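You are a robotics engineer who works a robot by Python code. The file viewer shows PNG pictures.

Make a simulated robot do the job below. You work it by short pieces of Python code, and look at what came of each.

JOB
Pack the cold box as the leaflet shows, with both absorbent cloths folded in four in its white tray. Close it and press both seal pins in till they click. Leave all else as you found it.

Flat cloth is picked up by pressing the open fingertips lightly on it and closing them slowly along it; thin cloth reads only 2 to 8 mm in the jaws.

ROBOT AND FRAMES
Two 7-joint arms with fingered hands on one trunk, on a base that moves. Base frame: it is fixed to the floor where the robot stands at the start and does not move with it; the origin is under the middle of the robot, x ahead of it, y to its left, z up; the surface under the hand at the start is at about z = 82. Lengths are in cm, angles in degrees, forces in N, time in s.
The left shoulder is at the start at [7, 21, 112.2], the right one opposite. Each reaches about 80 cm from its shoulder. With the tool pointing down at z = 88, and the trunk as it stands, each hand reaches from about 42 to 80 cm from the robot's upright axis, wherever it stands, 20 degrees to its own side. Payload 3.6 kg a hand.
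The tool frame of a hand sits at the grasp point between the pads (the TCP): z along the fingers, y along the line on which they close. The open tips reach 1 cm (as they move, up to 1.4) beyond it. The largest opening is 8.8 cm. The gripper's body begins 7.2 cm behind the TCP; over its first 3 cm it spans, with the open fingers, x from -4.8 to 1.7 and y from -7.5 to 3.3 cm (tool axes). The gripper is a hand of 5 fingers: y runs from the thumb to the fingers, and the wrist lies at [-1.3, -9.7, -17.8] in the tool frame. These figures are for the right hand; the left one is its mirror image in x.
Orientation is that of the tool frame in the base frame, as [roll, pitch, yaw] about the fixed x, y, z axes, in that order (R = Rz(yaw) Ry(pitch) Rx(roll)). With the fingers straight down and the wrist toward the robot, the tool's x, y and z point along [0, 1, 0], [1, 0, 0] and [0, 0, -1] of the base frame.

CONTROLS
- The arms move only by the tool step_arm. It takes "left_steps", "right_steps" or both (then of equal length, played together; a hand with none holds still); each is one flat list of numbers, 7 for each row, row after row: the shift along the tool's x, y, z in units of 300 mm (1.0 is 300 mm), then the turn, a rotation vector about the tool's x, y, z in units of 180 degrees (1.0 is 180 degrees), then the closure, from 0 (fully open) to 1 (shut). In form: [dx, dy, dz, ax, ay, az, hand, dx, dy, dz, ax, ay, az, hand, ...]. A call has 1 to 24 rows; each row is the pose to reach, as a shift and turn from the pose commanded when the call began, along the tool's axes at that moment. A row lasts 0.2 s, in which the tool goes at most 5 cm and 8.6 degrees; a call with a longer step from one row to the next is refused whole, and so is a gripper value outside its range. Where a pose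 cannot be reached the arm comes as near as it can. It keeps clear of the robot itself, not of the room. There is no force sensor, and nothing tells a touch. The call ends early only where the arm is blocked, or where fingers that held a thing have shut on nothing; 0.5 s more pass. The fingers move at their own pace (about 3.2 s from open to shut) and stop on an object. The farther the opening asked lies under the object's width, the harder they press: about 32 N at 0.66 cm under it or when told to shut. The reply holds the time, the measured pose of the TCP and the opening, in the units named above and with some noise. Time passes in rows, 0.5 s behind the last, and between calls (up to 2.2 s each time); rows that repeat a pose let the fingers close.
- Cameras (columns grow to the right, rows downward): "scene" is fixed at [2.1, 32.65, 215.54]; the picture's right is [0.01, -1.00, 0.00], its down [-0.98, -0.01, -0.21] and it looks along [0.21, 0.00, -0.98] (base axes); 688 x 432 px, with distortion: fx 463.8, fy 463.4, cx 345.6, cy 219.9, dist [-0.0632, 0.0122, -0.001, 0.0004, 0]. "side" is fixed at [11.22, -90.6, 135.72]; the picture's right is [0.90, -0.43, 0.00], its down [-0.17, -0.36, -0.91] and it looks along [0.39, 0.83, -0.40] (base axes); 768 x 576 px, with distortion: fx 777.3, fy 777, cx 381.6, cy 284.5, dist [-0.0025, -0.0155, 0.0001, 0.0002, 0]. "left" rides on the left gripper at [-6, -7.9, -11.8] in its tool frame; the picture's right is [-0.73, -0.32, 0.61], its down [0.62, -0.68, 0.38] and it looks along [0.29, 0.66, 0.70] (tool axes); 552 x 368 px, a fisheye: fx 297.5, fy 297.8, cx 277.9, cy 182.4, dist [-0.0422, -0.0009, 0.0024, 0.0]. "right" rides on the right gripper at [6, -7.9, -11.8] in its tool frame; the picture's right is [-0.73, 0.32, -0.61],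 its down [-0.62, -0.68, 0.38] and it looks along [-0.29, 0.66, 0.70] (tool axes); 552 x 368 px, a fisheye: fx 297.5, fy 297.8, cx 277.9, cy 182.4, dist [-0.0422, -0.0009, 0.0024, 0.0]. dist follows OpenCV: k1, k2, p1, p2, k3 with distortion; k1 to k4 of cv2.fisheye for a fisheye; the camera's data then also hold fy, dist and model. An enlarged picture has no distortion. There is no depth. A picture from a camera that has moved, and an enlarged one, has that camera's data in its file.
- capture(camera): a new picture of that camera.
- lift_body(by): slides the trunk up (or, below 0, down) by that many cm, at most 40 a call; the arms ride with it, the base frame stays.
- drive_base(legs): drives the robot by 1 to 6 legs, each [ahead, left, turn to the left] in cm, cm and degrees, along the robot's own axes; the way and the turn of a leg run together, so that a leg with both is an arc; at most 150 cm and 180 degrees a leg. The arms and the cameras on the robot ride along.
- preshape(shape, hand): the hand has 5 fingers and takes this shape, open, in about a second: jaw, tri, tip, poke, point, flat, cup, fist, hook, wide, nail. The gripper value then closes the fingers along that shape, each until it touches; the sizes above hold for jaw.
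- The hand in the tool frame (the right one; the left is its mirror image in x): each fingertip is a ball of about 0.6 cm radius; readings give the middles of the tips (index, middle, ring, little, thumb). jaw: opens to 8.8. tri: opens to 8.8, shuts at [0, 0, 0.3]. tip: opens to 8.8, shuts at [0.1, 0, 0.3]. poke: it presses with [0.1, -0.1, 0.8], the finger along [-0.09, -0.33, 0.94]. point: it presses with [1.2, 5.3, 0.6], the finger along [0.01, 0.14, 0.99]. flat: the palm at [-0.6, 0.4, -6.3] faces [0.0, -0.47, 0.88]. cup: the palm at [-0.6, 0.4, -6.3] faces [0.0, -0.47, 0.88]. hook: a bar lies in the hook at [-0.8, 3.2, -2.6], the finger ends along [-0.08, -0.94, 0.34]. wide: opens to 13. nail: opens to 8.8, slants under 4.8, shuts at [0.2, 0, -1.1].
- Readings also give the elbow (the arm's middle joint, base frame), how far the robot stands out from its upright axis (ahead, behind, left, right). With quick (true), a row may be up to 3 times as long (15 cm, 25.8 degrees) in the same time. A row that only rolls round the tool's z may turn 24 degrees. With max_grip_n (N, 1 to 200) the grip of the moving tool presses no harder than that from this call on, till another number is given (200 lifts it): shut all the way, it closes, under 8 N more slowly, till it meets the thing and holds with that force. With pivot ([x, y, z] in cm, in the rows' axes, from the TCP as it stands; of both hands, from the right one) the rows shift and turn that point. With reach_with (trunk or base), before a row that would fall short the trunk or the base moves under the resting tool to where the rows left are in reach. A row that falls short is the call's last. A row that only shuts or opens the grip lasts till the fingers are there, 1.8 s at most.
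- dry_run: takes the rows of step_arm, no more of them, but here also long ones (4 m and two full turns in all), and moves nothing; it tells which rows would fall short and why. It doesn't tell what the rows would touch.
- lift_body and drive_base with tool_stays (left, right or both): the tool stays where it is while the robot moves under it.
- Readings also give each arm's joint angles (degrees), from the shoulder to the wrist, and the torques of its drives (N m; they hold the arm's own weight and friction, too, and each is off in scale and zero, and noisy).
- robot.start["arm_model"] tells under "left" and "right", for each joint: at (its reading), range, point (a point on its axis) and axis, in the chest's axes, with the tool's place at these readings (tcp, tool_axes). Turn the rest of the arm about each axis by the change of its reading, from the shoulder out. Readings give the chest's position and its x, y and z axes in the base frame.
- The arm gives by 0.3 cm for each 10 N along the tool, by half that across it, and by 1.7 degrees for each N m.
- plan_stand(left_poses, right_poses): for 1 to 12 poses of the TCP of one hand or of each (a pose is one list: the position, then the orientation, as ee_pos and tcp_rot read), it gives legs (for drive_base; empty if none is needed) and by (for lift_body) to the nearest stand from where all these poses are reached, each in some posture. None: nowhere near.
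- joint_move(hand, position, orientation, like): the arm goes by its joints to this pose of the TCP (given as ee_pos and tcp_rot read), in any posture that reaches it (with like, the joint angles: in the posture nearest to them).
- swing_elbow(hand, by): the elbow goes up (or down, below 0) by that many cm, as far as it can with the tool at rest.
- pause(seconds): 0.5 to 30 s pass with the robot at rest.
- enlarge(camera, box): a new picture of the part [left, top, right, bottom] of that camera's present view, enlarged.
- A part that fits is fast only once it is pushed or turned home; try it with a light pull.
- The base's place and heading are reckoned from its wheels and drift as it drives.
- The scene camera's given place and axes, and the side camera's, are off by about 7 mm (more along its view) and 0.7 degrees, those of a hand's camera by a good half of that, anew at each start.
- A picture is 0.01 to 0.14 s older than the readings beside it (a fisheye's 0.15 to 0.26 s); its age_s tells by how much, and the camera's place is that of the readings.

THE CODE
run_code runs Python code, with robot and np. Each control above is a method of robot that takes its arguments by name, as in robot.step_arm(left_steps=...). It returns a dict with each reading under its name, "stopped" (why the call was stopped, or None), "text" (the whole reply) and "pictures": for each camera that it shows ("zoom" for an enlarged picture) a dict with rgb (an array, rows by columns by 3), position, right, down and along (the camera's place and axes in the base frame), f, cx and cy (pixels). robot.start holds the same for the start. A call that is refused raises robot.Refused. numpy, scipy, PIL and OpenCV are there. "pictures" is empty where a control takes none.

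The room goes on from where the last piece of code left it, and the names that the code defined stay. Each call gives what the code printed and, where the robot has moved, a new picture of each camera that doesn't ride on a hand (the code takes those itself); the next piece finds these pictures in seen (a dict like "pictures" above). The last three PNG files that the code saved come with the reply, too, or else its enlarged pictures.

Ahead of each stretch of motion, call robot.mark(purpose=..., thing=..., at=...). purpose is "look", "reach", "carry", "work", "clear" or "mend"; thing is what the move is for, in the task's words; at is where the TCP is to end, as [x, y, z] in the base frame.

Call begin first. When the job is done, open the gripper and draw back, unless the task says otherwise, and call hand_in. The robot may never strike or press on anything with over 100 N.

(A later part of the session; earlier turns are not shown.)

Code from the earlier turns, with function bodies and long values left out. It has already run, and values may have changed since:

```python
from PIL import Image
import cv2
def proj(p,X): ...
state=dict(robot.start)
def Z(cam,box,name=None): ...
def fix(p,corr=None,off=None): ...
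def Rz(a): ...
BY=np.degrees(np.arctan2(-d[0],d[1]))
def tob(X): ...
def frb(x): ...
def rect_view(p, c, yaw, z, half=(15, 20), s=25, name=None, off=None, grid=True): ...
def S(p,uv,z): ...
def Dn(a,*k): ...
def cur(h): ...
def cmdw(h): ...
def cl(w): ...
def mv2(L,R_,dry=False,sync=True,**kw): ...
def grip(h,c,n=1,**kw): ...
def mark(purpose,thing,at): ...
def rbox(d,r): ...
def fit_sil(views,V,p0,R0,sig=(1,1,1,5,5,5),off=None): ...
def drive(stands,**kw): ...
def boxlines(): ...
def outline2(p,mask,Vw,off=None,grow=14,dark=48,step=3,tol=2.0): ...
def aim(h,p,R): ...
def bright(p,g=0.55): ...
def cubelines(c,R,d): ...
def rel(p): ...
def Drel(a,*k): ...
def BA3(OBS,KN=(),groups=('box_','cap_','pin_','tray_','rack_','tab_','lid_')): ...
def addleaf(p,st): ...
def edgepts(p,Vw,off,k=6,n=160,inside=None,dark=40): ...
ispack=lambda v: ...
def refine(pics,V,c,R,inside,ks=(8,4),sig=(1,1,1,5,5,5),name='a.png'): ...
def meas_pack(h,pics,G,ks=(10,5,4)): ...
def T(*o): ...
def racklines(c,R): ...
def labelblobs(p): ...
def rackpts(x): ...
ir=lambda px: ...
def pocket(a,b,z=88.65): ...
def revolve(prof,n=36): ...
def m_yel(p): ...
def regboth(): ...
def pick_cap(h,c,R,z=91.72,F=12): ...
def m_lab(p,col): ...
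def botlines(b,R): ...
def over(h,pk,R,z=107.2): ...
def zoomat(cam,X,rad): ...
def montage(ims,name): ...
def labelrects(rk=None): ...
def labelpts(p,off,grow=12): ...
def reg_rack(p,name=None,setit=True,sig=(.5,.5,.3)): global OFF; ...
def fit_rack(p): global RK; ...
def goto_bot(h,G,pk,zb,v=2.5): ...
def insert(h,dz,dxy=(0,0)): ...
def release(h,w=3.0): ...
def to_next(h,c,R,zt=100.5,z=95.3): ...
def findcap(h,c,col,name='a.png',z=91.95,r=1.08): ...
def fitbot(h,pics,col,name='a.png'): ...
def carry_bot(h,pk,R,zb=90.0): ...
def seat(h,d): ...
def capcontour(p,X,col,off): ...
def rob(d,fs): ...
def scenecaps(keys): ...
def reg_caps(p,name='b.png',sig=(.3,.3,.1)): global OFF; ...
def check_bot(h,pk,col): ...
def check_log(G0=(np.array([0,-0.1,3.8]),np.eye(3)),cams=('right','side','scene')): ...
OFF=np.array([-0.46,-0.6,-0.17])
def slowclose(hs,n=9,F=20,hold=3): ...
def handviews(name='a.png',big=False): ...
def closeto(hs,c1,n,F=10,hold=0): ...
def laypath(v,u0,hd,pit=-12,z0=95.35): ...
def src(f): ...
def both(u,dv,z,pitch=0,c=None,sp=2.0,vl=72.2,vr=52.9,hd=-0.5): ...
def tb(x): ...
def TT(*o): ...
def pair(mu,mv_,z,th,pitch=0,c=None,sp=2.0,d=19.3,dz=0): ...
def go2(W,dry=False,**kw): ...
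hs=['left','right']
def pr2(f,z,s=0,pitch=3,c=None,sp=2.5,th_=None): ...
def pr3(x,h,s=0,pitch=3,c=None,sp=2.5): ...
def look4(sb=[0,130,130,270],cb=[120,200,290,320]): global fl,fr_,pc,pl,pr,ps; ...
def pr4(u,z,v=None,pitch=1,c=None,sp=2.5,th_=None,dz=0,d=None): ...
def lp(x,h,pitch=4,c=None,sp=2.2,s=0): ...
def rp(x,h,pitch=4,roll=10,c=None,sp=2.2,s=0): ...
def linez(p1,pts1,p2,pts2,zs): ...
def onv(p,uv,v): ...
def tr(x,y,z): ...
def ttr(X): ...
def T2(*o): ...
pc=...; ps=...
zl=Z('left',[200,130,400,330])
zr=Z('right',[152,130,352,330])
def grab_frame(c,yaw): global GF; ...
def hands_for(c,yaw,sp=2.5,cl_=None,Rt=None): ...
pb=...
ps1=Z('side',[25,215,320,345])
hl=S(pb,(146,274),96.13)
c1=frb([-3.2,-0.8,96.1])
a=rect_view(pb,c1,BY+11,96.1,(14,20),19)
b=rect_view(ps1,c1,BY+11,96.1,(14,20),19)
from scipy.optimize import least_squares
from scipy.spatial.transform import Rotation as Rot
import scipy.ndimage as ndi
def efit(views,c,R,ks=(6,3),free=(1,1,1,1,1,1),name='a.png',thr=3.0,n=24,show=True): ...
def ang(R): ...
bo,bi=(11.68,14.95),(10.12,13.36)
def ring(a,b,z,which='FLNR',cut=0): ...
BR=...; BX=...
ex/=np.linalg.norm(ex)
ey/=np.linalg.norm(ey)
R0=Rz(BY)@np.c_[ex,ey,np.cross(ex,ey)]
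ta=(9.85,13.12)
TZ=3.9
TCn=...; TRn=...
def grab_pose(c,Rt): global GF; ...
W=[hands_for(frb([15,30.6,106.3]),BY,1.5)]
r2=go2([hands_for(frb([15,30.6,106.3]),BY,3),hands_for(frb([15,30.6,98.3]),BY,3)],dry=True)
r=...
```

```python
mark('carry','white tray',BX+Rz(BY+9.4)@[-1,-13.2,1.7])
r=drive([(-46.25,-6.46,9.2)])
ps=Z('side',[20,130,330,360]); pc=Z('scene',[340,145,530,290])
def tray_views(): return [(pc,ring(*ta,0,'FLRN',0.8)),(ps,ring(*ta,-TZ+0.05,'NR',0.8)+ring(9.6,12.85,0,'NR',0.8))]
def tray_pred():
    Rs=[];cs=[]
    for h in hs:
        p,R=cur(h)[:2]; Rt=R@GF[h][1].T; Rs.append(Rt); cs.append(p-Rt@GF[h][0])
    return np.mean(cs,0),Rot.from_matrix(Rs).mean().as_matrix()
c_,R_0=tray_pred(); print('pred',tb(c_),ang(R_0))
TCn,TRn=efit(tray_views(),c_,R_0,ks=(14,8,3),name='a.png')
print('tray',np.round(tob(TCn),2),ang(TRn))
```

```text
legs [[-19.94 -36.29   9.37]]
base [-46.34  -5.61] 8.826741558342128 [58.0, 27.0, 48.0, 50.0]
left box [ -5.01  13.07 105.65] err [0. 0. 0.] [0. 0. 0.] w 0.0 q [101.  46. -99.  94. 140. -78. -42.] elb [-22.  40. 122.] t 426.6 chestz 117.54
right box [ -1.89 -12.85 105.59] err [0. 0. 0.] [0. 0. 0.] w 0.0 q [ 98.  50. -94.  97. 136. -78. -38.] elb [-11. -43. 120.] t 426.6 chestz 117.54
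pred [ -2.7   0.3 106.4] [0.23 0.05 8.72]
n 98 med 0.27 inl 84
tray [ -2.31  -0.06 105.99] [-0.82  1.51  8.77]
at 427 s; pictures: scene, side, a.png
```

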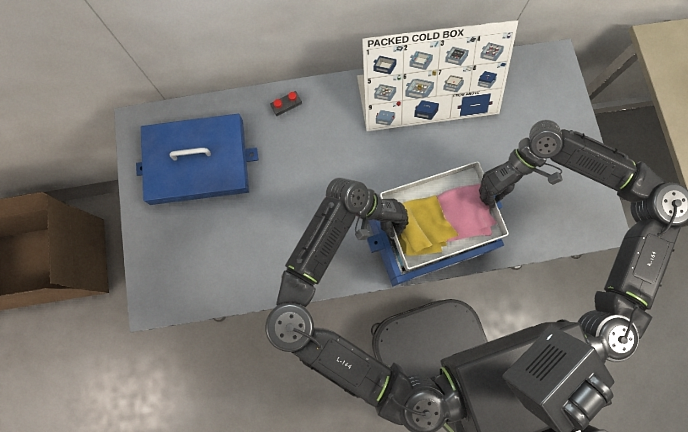

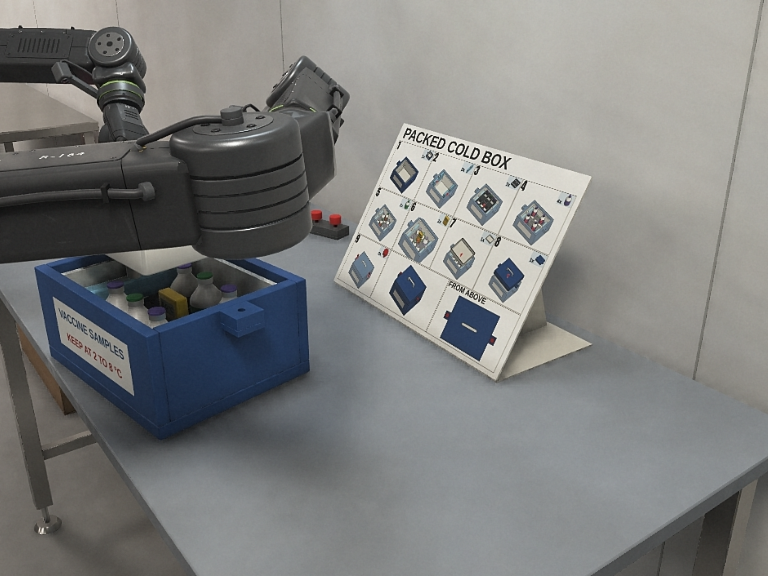

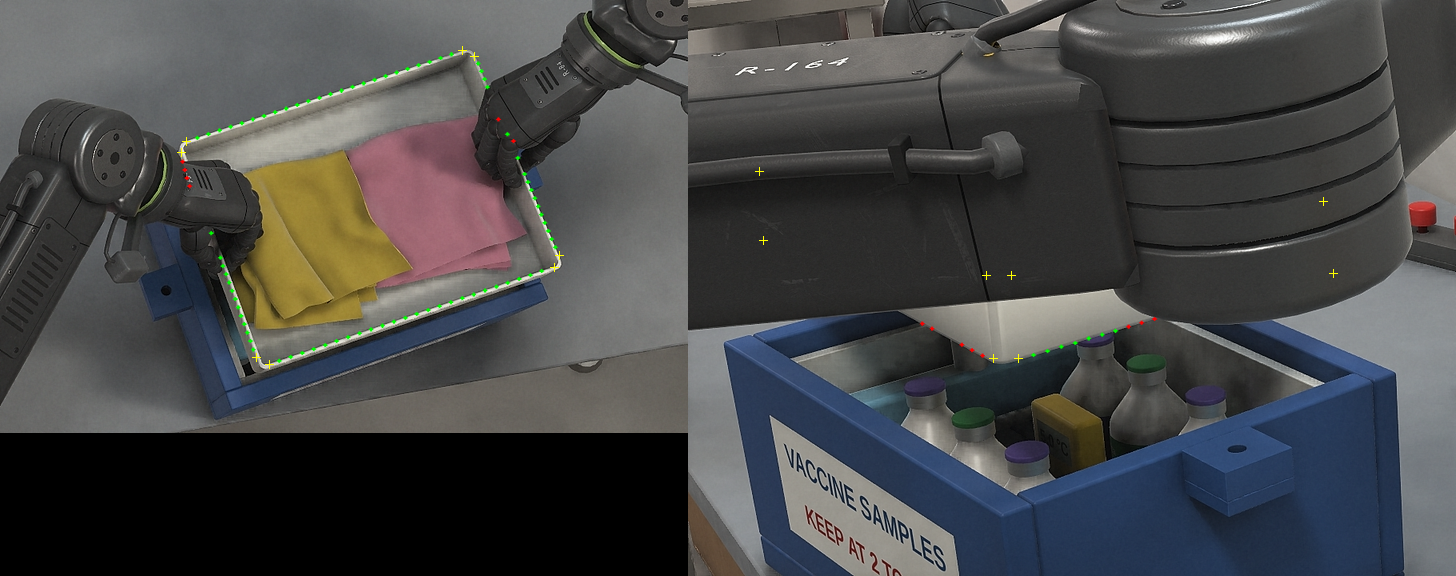

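```python
def hv():
    global zl,zr
    zl=Z('left',[150,0,552,368]); zr=Z('right',[0,0,402,368])
hv()
ti=(9.6,12.87)
def segs_l(): return ring(*ta,0,'N',0.8)+[([-9,13.12,-TZ],[-1,13.12,-TZ]),([-9,12.87,0],[-2,12.87,0]),([3.5,13.12,-TZ],[9,13.12,-TZ])]+[([-9,-13.12,0],[-3,-13.12,0])]
def segs_r(): return ring(*ta,0,'N',0.8)+[([-9,-13.12,-TZ],[-1,-13.12,-TZ]),([-9,-12.87,0],[-2,-12.87,0]),([3.5,-13.12,-TZ],[9,-13.12,-TZ])]+[([-9,13.12,0],[-3,13.12,0])]
c1,R1=efit([(zl,segs_l()),(zr,segs_r())],c_,R_0,ks=(8,5,3),name='a.png',n=16)
print('tray in hand cams',np.round(tob(c1),2),ang(R1))
montage([bright(zl,.85)['rgb'],bright(zr,.85)['rgb']],'b.png')
```

```text
n 134 med 0.31 inl 123
tray in hand cams [ -2.61   0.25 106.38] [0.11 0.11 9.42]
at 427 s; pictures: a.png, b.png
```

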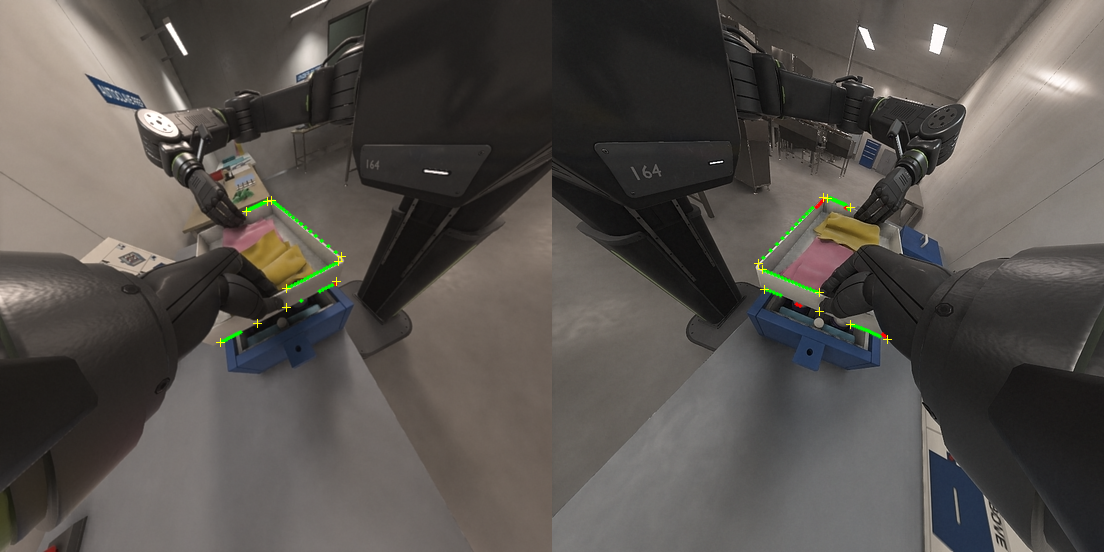

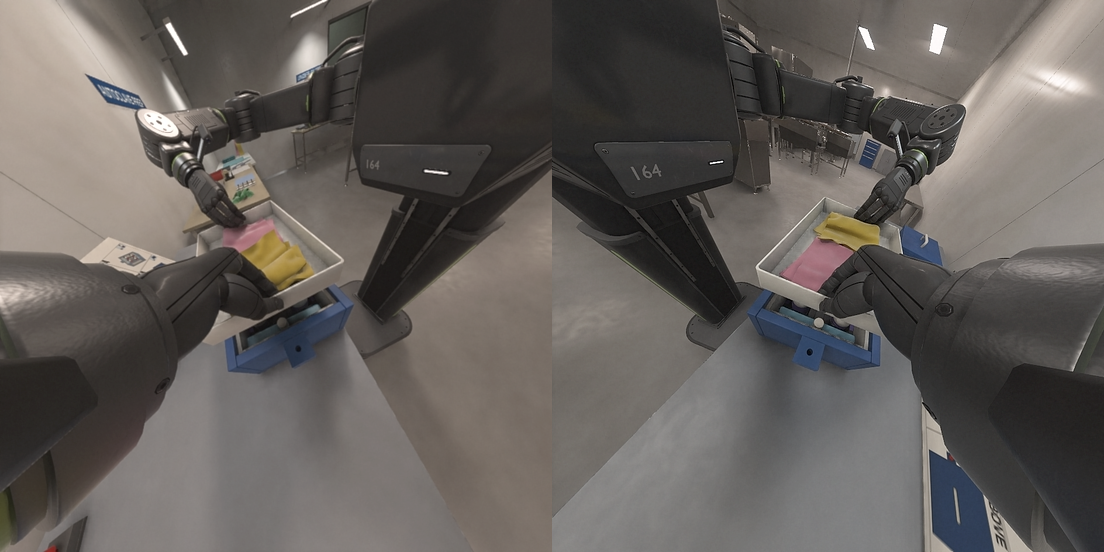

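```python
TCn,TRn=efit([(pc,ring(*ta,0,'FLRN',0.8))],np.r_[TCn[:2],106.38],Rz(BY+8.8),ks=(6,3),free=(1,1,0,0,0,1),show=False)
print('tray scene',np.round(tob(TCn),2),ang(TRn))
grab_pose(TCn,TRn)
def tray_to(z,d=(0,0),dy=0,sp=1.5): return hands_for(np.r_[BX[:2],z]+BR@[d[0],d[1],0],BY+9.38+dy,sp)
W=[tray_to(100.5)]
r=go2(W,dry=True)
if 'every row' in r['text']:
    r=go2(W)
    ps=Z('side',[20,200,330,380]); pc=Z('scene',[350,155,520,290])
    zl=Z('left',[170,130,450,368]); zr=Z('right',[102,130,382,368])
    montage([bright(zl,.85)['rgb'],bright(zr,.85)['rgb']],'b.png')
    TCn,TRn=efit([(pc,ring(*ta,0,'FLRN',0.8))],np.r_[BX[:2],100.5],BR,ks=(6,3),free=(1,1,0,0,0,1),name='a.png')
    print('tray scene',np.round(BR.T@(TCn-BX),2),ang(TRn))
    Image.fromarray(ps['rgb']).save('c.png')
```

```text
n 72 med 0.59 inl 60
tray scene [ -2.35   0.02 106.38] [0.   0.   9.13]
5 rows; every row is in reach
left fingertips at the last pose, as now bent (base frame): [[21.9, 20.8, 99.6], [22.9, 21.1, 99.2], [24.3, 21.7, 98.8], [25.8, 22.2, 99.2], [21.9, 21.9, 99.6]]
right fingertips at the last pose, as now bent (base frame): [[29.7, -3.0, 99.5], [30.6, -2.6, 99.1], [31.9, -2.0, 98.6], [33.4, -1.6, 99.2], [30.8, -3.5, 99.2]]
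left box [-5.21 13.23 99.74] err [-0.01  0.08 -0.03] [-0.2   0.04  0.03] w 0.0 q [  96.   46. -102.   95.  137.  -72.  -46.] elb [-22.  40. 119.] t 428.4 chestz 117.51
right box [ -1.97 -12.63  99.66] err [-0.01  0.12 -0.05] [ 0.03  0.22 -0.09] w 0.0 q [ 91.  50. -95.  98. 132. -73. -42.] elb [-11. -43. 118.] t 428.4 chestz 117.51
n 73 med 0.35 inl 51
tray scene [-0.12  0.1   4.4 ] [0.   0.   9.37]
at 428 s; pictures: scene, side, b.png, a.png, c.png
```

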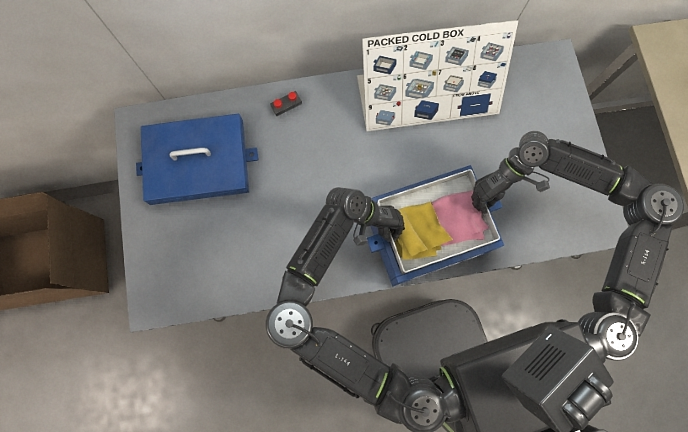

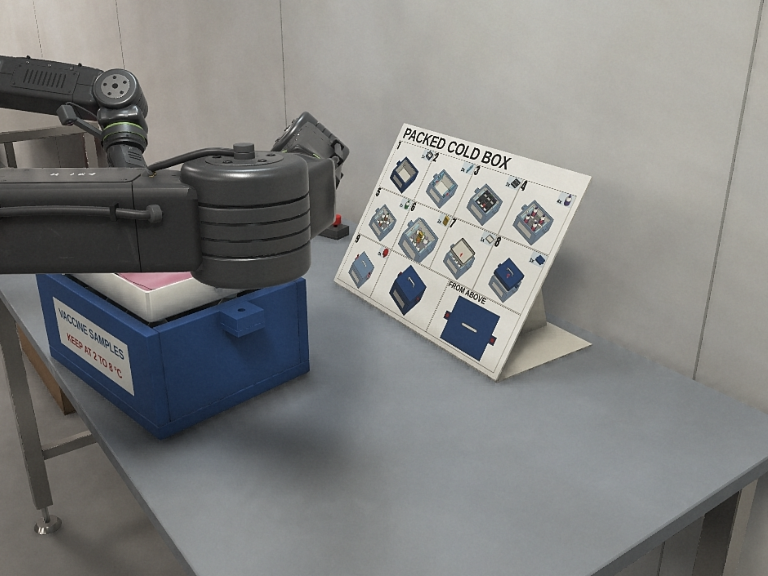

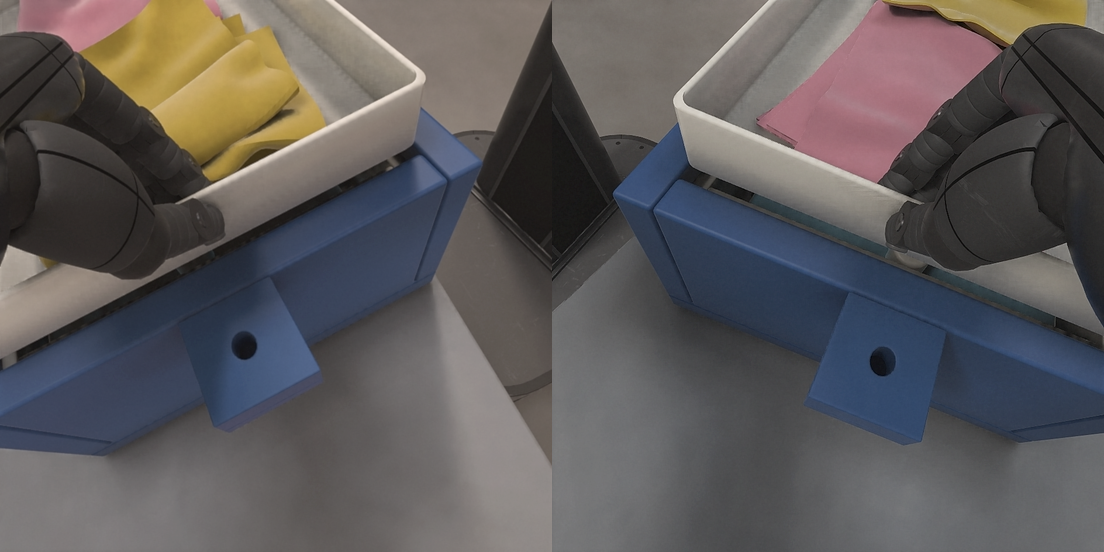

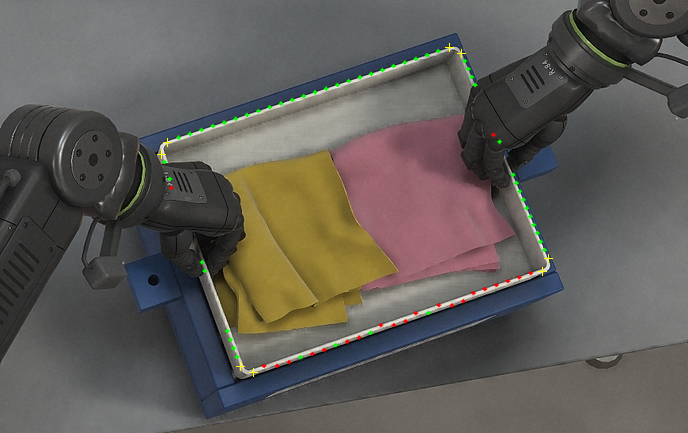

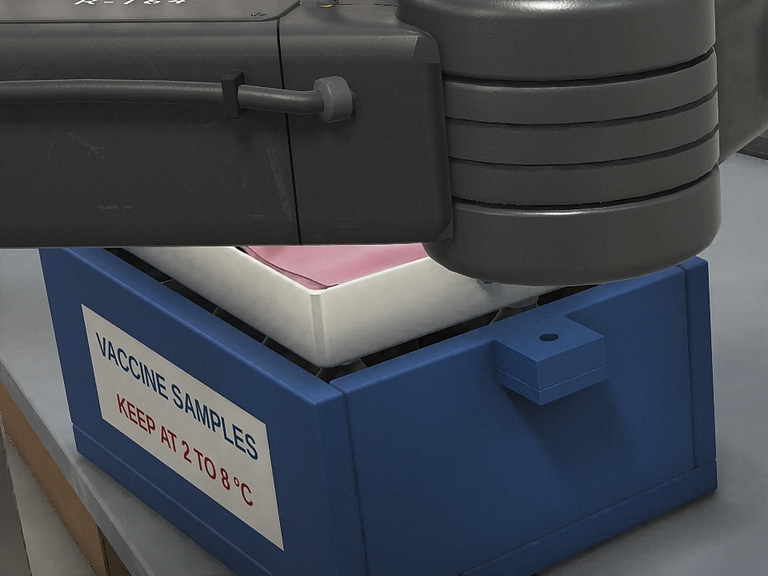

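```python
rect_view(pc,np.r_[BX[:2],100.5],BY+9.38,100.5,(12,15),40,name='a.png')
cb_l,Rb_l=efit([(zl,[([-9.5,13.36,0],[9.5,13.36,0]),([-11,14.95,0],[-3,14.95,0]),([-11.68,14.5,0],[-11.68,11,0]),([-2,15.2,0],[-2,18.6,0]),([2,15.2,0],[2,18.6,0]),([-1.8,18.8,0],[1.8,18.8,0])])],BX,BR,ks=(16,8,3),free=(1,1,0,0,0,1),name='b.png',n=14)
ct_l,Rt_l=efit([(zl,segs_l()[:4])],TCn,TRn,ks=(16,8,3),free=(1,1,1,0,0,1),name='c.png',n=16)
print('left cam: box',np.round(BR.T@(cb_l-BX),2),ang(Rb_l),'tray',np.round(BR.T@(ct_l-BX),2),ang(Rt_l))
A_=[np.array(Image.open(n_)) for n_ in ('b.png','c.png')]
cb_r,Rb_r=efit([(zr,[([-9.5,-13.36,0],[9.5,-13.36,0]),([-11,-14.95,0],[-3,-14.95,0]),([-11.68,-14.5,0],[-11.68,-11,0]),([-2,-15.2,0],[-2,-18.6,0]),([2,-15.2,0],[2,-18.6,0]),([-1.8,-18.8,0],[1.8,-18.8,0])])],BX,BR,ks=(16,8,3),free=(1,1,0,0,0,1),name='b.png',n=14)
ct_r,Rt_r=efit([(zr,segs_r()[:4])],TCn,TRn,ks=(16,8,3),free=(1,1,1,0,0,1),name='c.png',n=16)
print('right cam: box',np.round(BR.T@(cb_r-BX),2),ang(Rb_r),'tray',np.round(BR.T@(ct_r-BX),2),ang(Rt_r))
B_=[np.array(Image.open(n_)) for n_ in ('b.png','c.png')]
montage(A_,'b.png'); montage(B_,'c.png')
```

```text
n 64 med 0.54 inl 59
numpy/_core/fromnumeric.py:3860: RuntimeWarning: Mean of empty slice.
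  return _methods._mean(a, axis=axis, dtype=dtype,
numpy/_core/_methods.py:144: RuntimeWarning: invalid value encountered in scalar divide
  ret = ret.dtype.type(ret / rcount)
n 0 med nan inl 0
left cam: box [-0.23  0.24  0.  ] [0.   0.   8.11] tray [ 8.45  8.52 16.44] [0.  0.  9.6]
n 77 med 0.34 inl 75
n 41 med 0.03 inl 41
right cam: box [0.14 0.16 0.  ] [0.   0.   9.16] tray [-0.63  0.77  3.45] [0.   0.   9.37]
at 428 s; pictures: a.png, b.png, c.png
```

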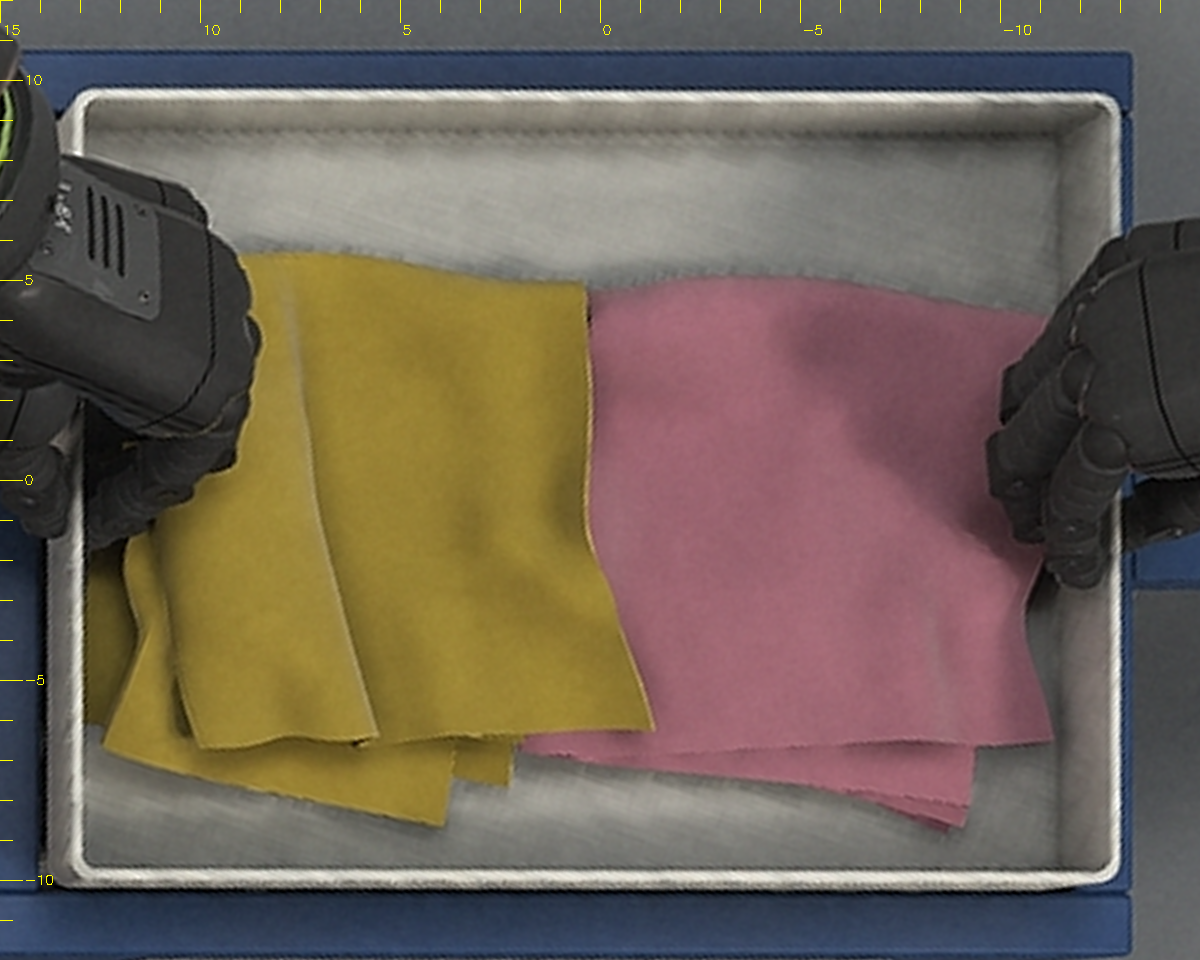

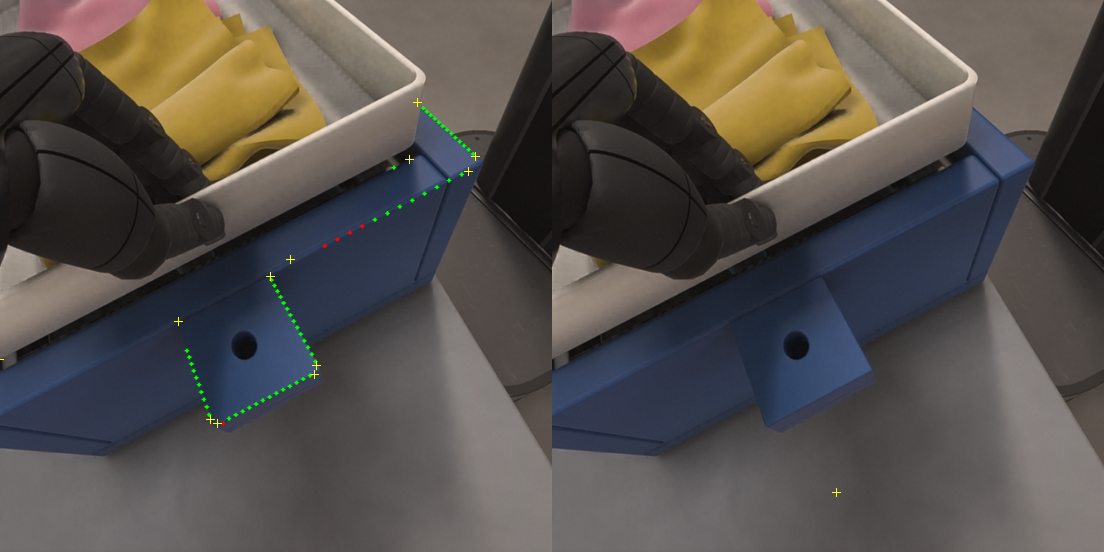

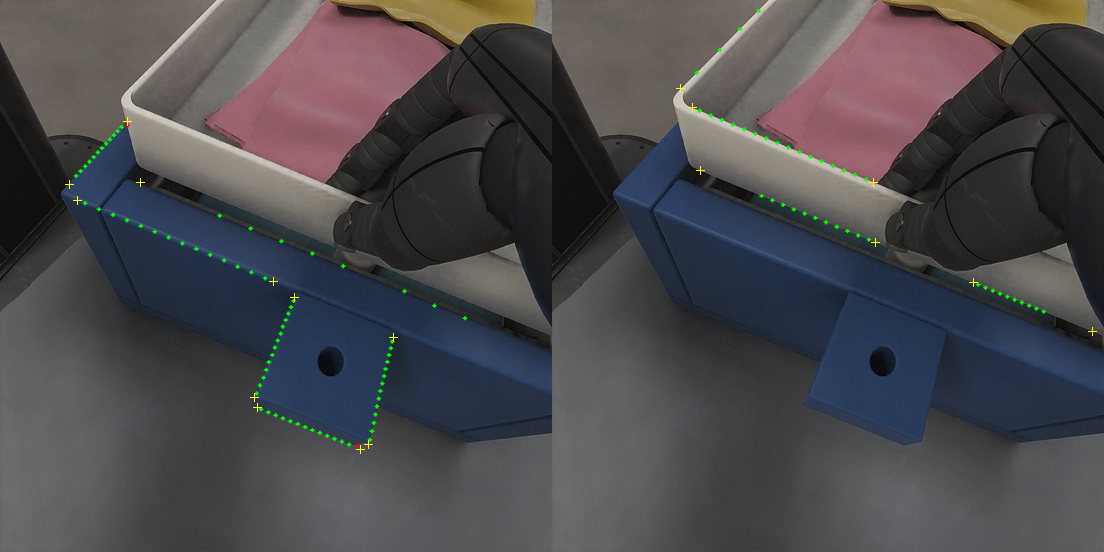

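```python
dxy=(0.12,-0.1)
r=go2([tray_to(100.2,dxy,0.1,0.4),tray_to(99.4,dxy,0.1,0.4)])
e=[cur(h)[0][2]-cmdw(h)[0][2] for h in hs]; print(e)
if max(e)<0.15:
    r=go2([tray_to(98.5,dxy,0.1,0.4)])
zl=Z('left',[170,130,450,368]); zr=Z('right',[102,130,382,368])
montage([bright(zl,.85)['rgb'],bright(zr,.85)['rgb']],'b.png')
ps=Z('side',[20,230,330,380],'c.png'); pc=Z('scene',[350,155,520,290]); rect_view(pc,np.r_[BX[:2],98.55],BY+9.38,98.55,(13,16),36,name='a.png')
```

```text
left box [-5.13 13.1  98.65] err [-0.03  0.03 -0.02] [-0.2   0.04 -0.07] w 0.0 q [  95.   46. -102.   94.  136.  -71.  -47.] elb [-22.  40. 119.] t 429.8 chestz 117.54
right box [ -1.84 -12.75  98.61] err [-0.03  0.08 -0.  ] [ 0.03  0.22 -0.19] w 0.0 q [ 91.  50. -96.  97. 132. -72. -43.] elb [-11. -43. 118.] t 429.8 chestz 117.54
[np.float64(-0.01999999999999602), np.float64(-1.4210854715202004e-14)]
left box [-5.13 13.13 97.91] err [-0.03  0.06  0.14] [-0.17 -0.05 -0.07] w 0.0 q [  94.   46. -102.   94.  136.  -71.  -48.] elb [-22.  40. 118.] t 430.8 chestz 117.57
right box [ -1.83 -12.73  98.  ] err [-0.02  0.1   0.29] [ 0.09  0.03 -0.19] w 0.0 q [ 90.  50. -96.  97. 132. -72. -44.] elb [-11. -43. 117.] t 430.8 chestz 117.57
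at 431 s; pictures: scene, side, b.png, c.png, a.png
```

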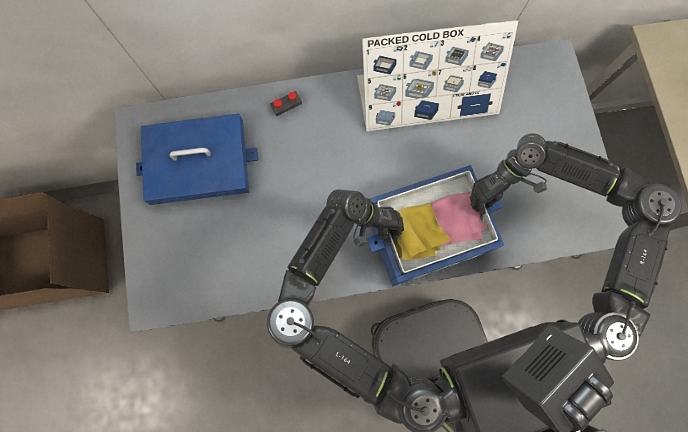

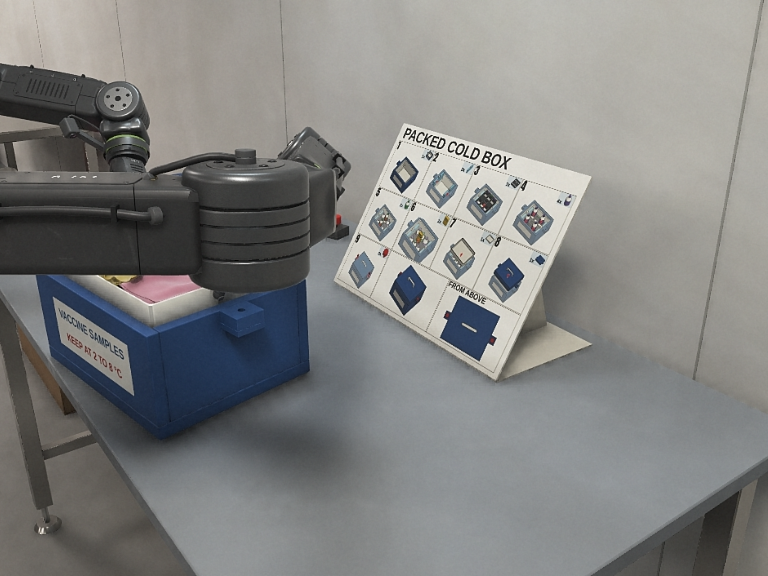

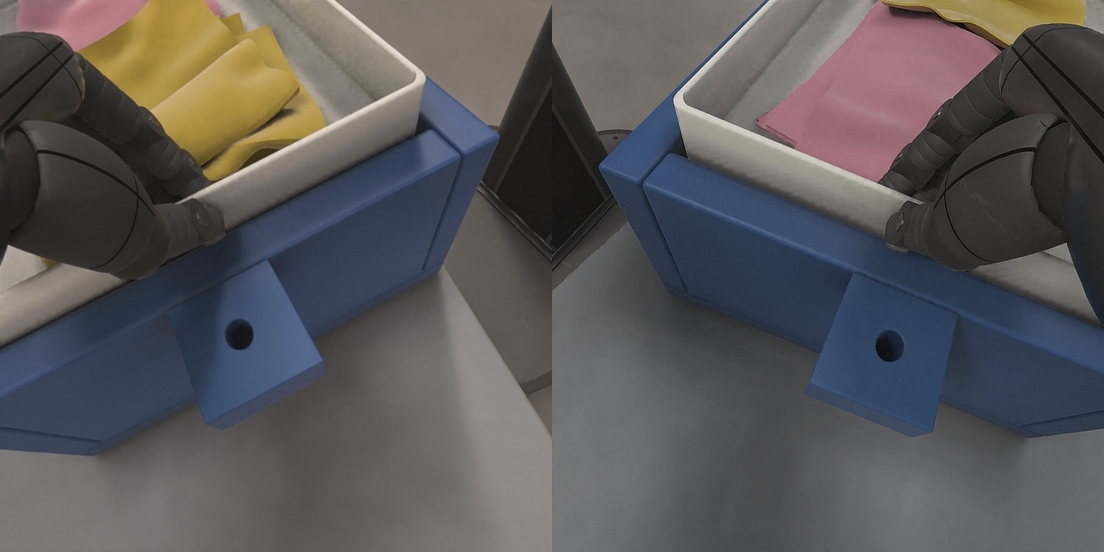

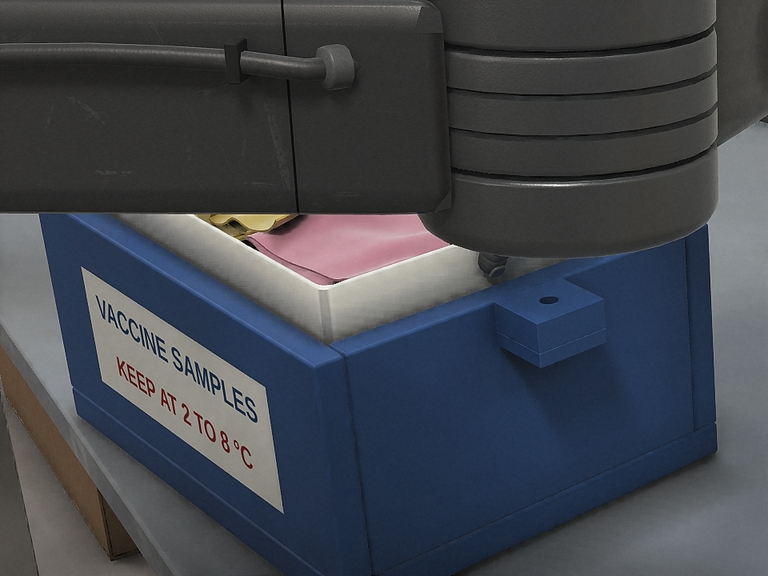

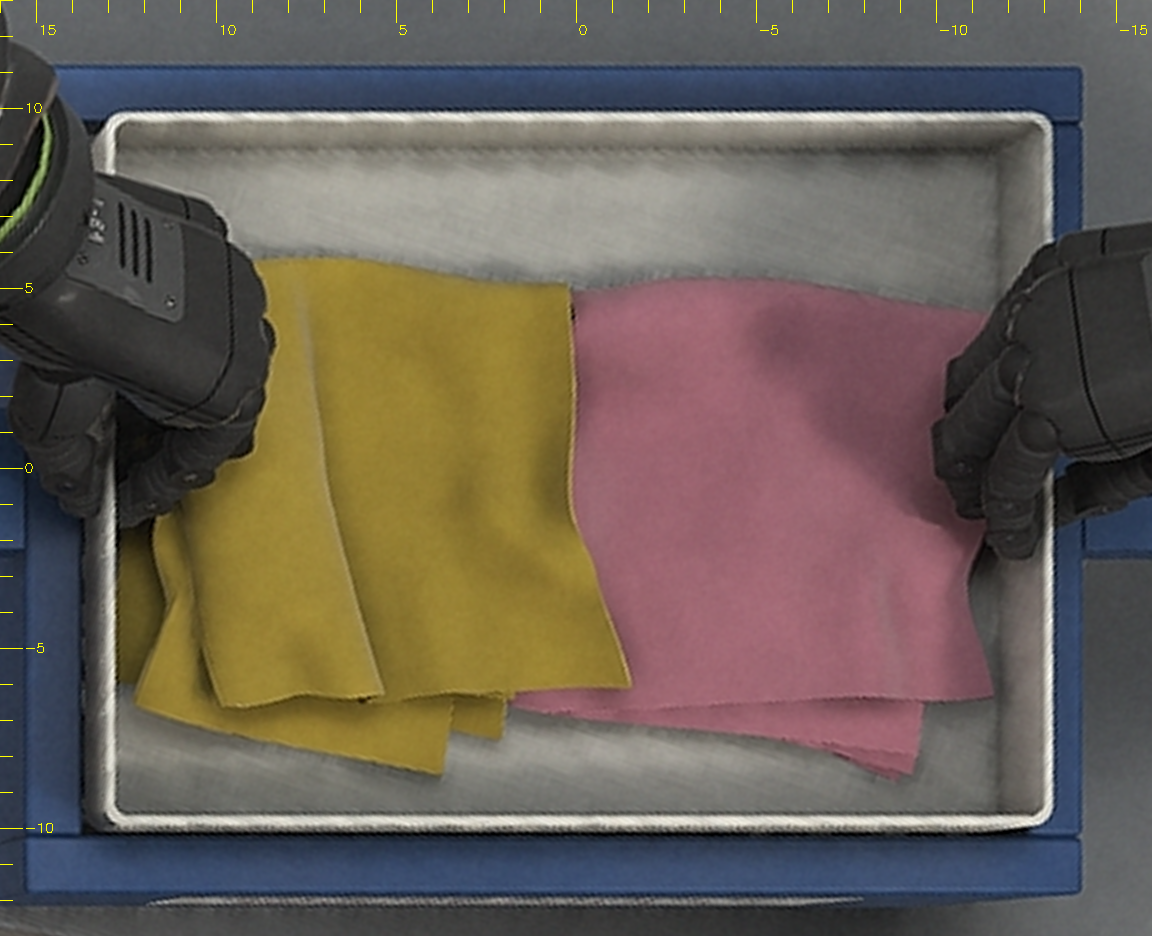

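```python
r=go2([tray_to(98.68,dxy,0.1,0.4)])
mark('clear','white tray',frb([0,-16,110]))
r=grip(hs,cl(1.7),max_grip_n=18)
W=[tray_to(102.5,dxy,0.1,1.6)]
L=[W[0][0],(frb([-3,17,108]),Dn(-50,0),cl(3.0),3),(frb([0,19,108]),Dn(0,0),cl(5.0),3)]
R_=[W[0][1],(frb([0,-16,108]),Dn(70,0),cl(3.0),3),(frb([2,-20,109]),Dn(30,0),cl(4.0),3)]
r=mv2(L,R_,dry=True)
if 'every row' in r['text']:
    r=mv2(L,R_)
    ps=Z('side',[20,200,330,380]); pc=Z('scene',[350,155,520,290])
    TCn,TRn=efit([(pc,ring(9.72,13.0,0,'FLRN',0.8)),(ps,ring(9.6,12.85,0,'NR',0.8)+ring(9.85,13.12,0,'FL',0.8))],np.r_[BX[:2],98.6],BR,ks=(5,3),name='a.png')
    print('tray',np.round(BR.T@(TCn-BX),2),ang(TRn))
    Image.fromarray(ps['rgb']).save('b.png')
```

```text
left box [-5.13 13.13 97.92] err [-0.03  0.06 -0.03] [-0.17 -0.05 -0.07] w 0.0 q [  94.   46. -102.   94.  136.  -71.  -48.] elb [-22.  40. 118.] t 431.1 chestz 117.55
right box [ -1.83 -12.73  98.  ] err [-0.02  0.1   0.11] [ 0.09  0.03 -0.19] w 0.0 q [ 90.  50. -96.  97. 132. -72. -44.] elb [-11. -43. 117.] t 431.1 chestz 117.55
left box [-5.11 13.17 97.96] err [-0.02  0.1   0.01] [-0.12  0.07  0.09] w 1.84 q [  94.   46. -102.   94.  136.  -71.  -47.] elb [-22.  40. 119.] t 432.2 chestz 117.54
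right box [ -1.82 -12.79  97.85] err [ 0.    0.04 -0.04] [ 0.06  0.12 -0.19] w 1.8 q [ 90.  50. -96.  97. 132. -72. -44.] elb [-11. -43. 117.] t 432.2 chestz 117.54
15 rows; every row is in reach
left fingertips at the last pose, as now bent (base frame): [[27.7, 28.0, 107.7], [27.5, 29.3, 107.6], [27.2, 30.7, 108.0], [27.1, 31.9, 109.0], [24.6, 27.9, 107.8]]
right fingertips at the last pose, as now bent (base frame): [[36.2, -8.4, 108.7], [37.1, -9.4, 108.7], [38.1, -10.6, 109.0], [38.9, -11.4, 110.1], [34.1, -10.7, 108.8]]
left box [ -0.02  19.06 108.03] err [-0.03  0.05  0.03] [-0.1  -0.02 -0.07] w 4.93 q [ 122.   56. -111.  122.   76.  -66.   62.] elb [-29.  43. 127.] t 435.7 chestz 117.58
right box [  2.03 -19.95 109.02] err [0.02 0.06 0.02] [ 0.28 -0.02 -0.27] w 3.89 q [115.  70. -99. 128.  83. -67.  40.] elb [-20. -51. 123.] t 435.7 chestz 117.58
n 131 med 0.28 inl 118
tray [ 0.01 -0.14  2.79] [0.34 0.04 9.13]
at 436 s; pictures: scene, side, a.png, b.png
```

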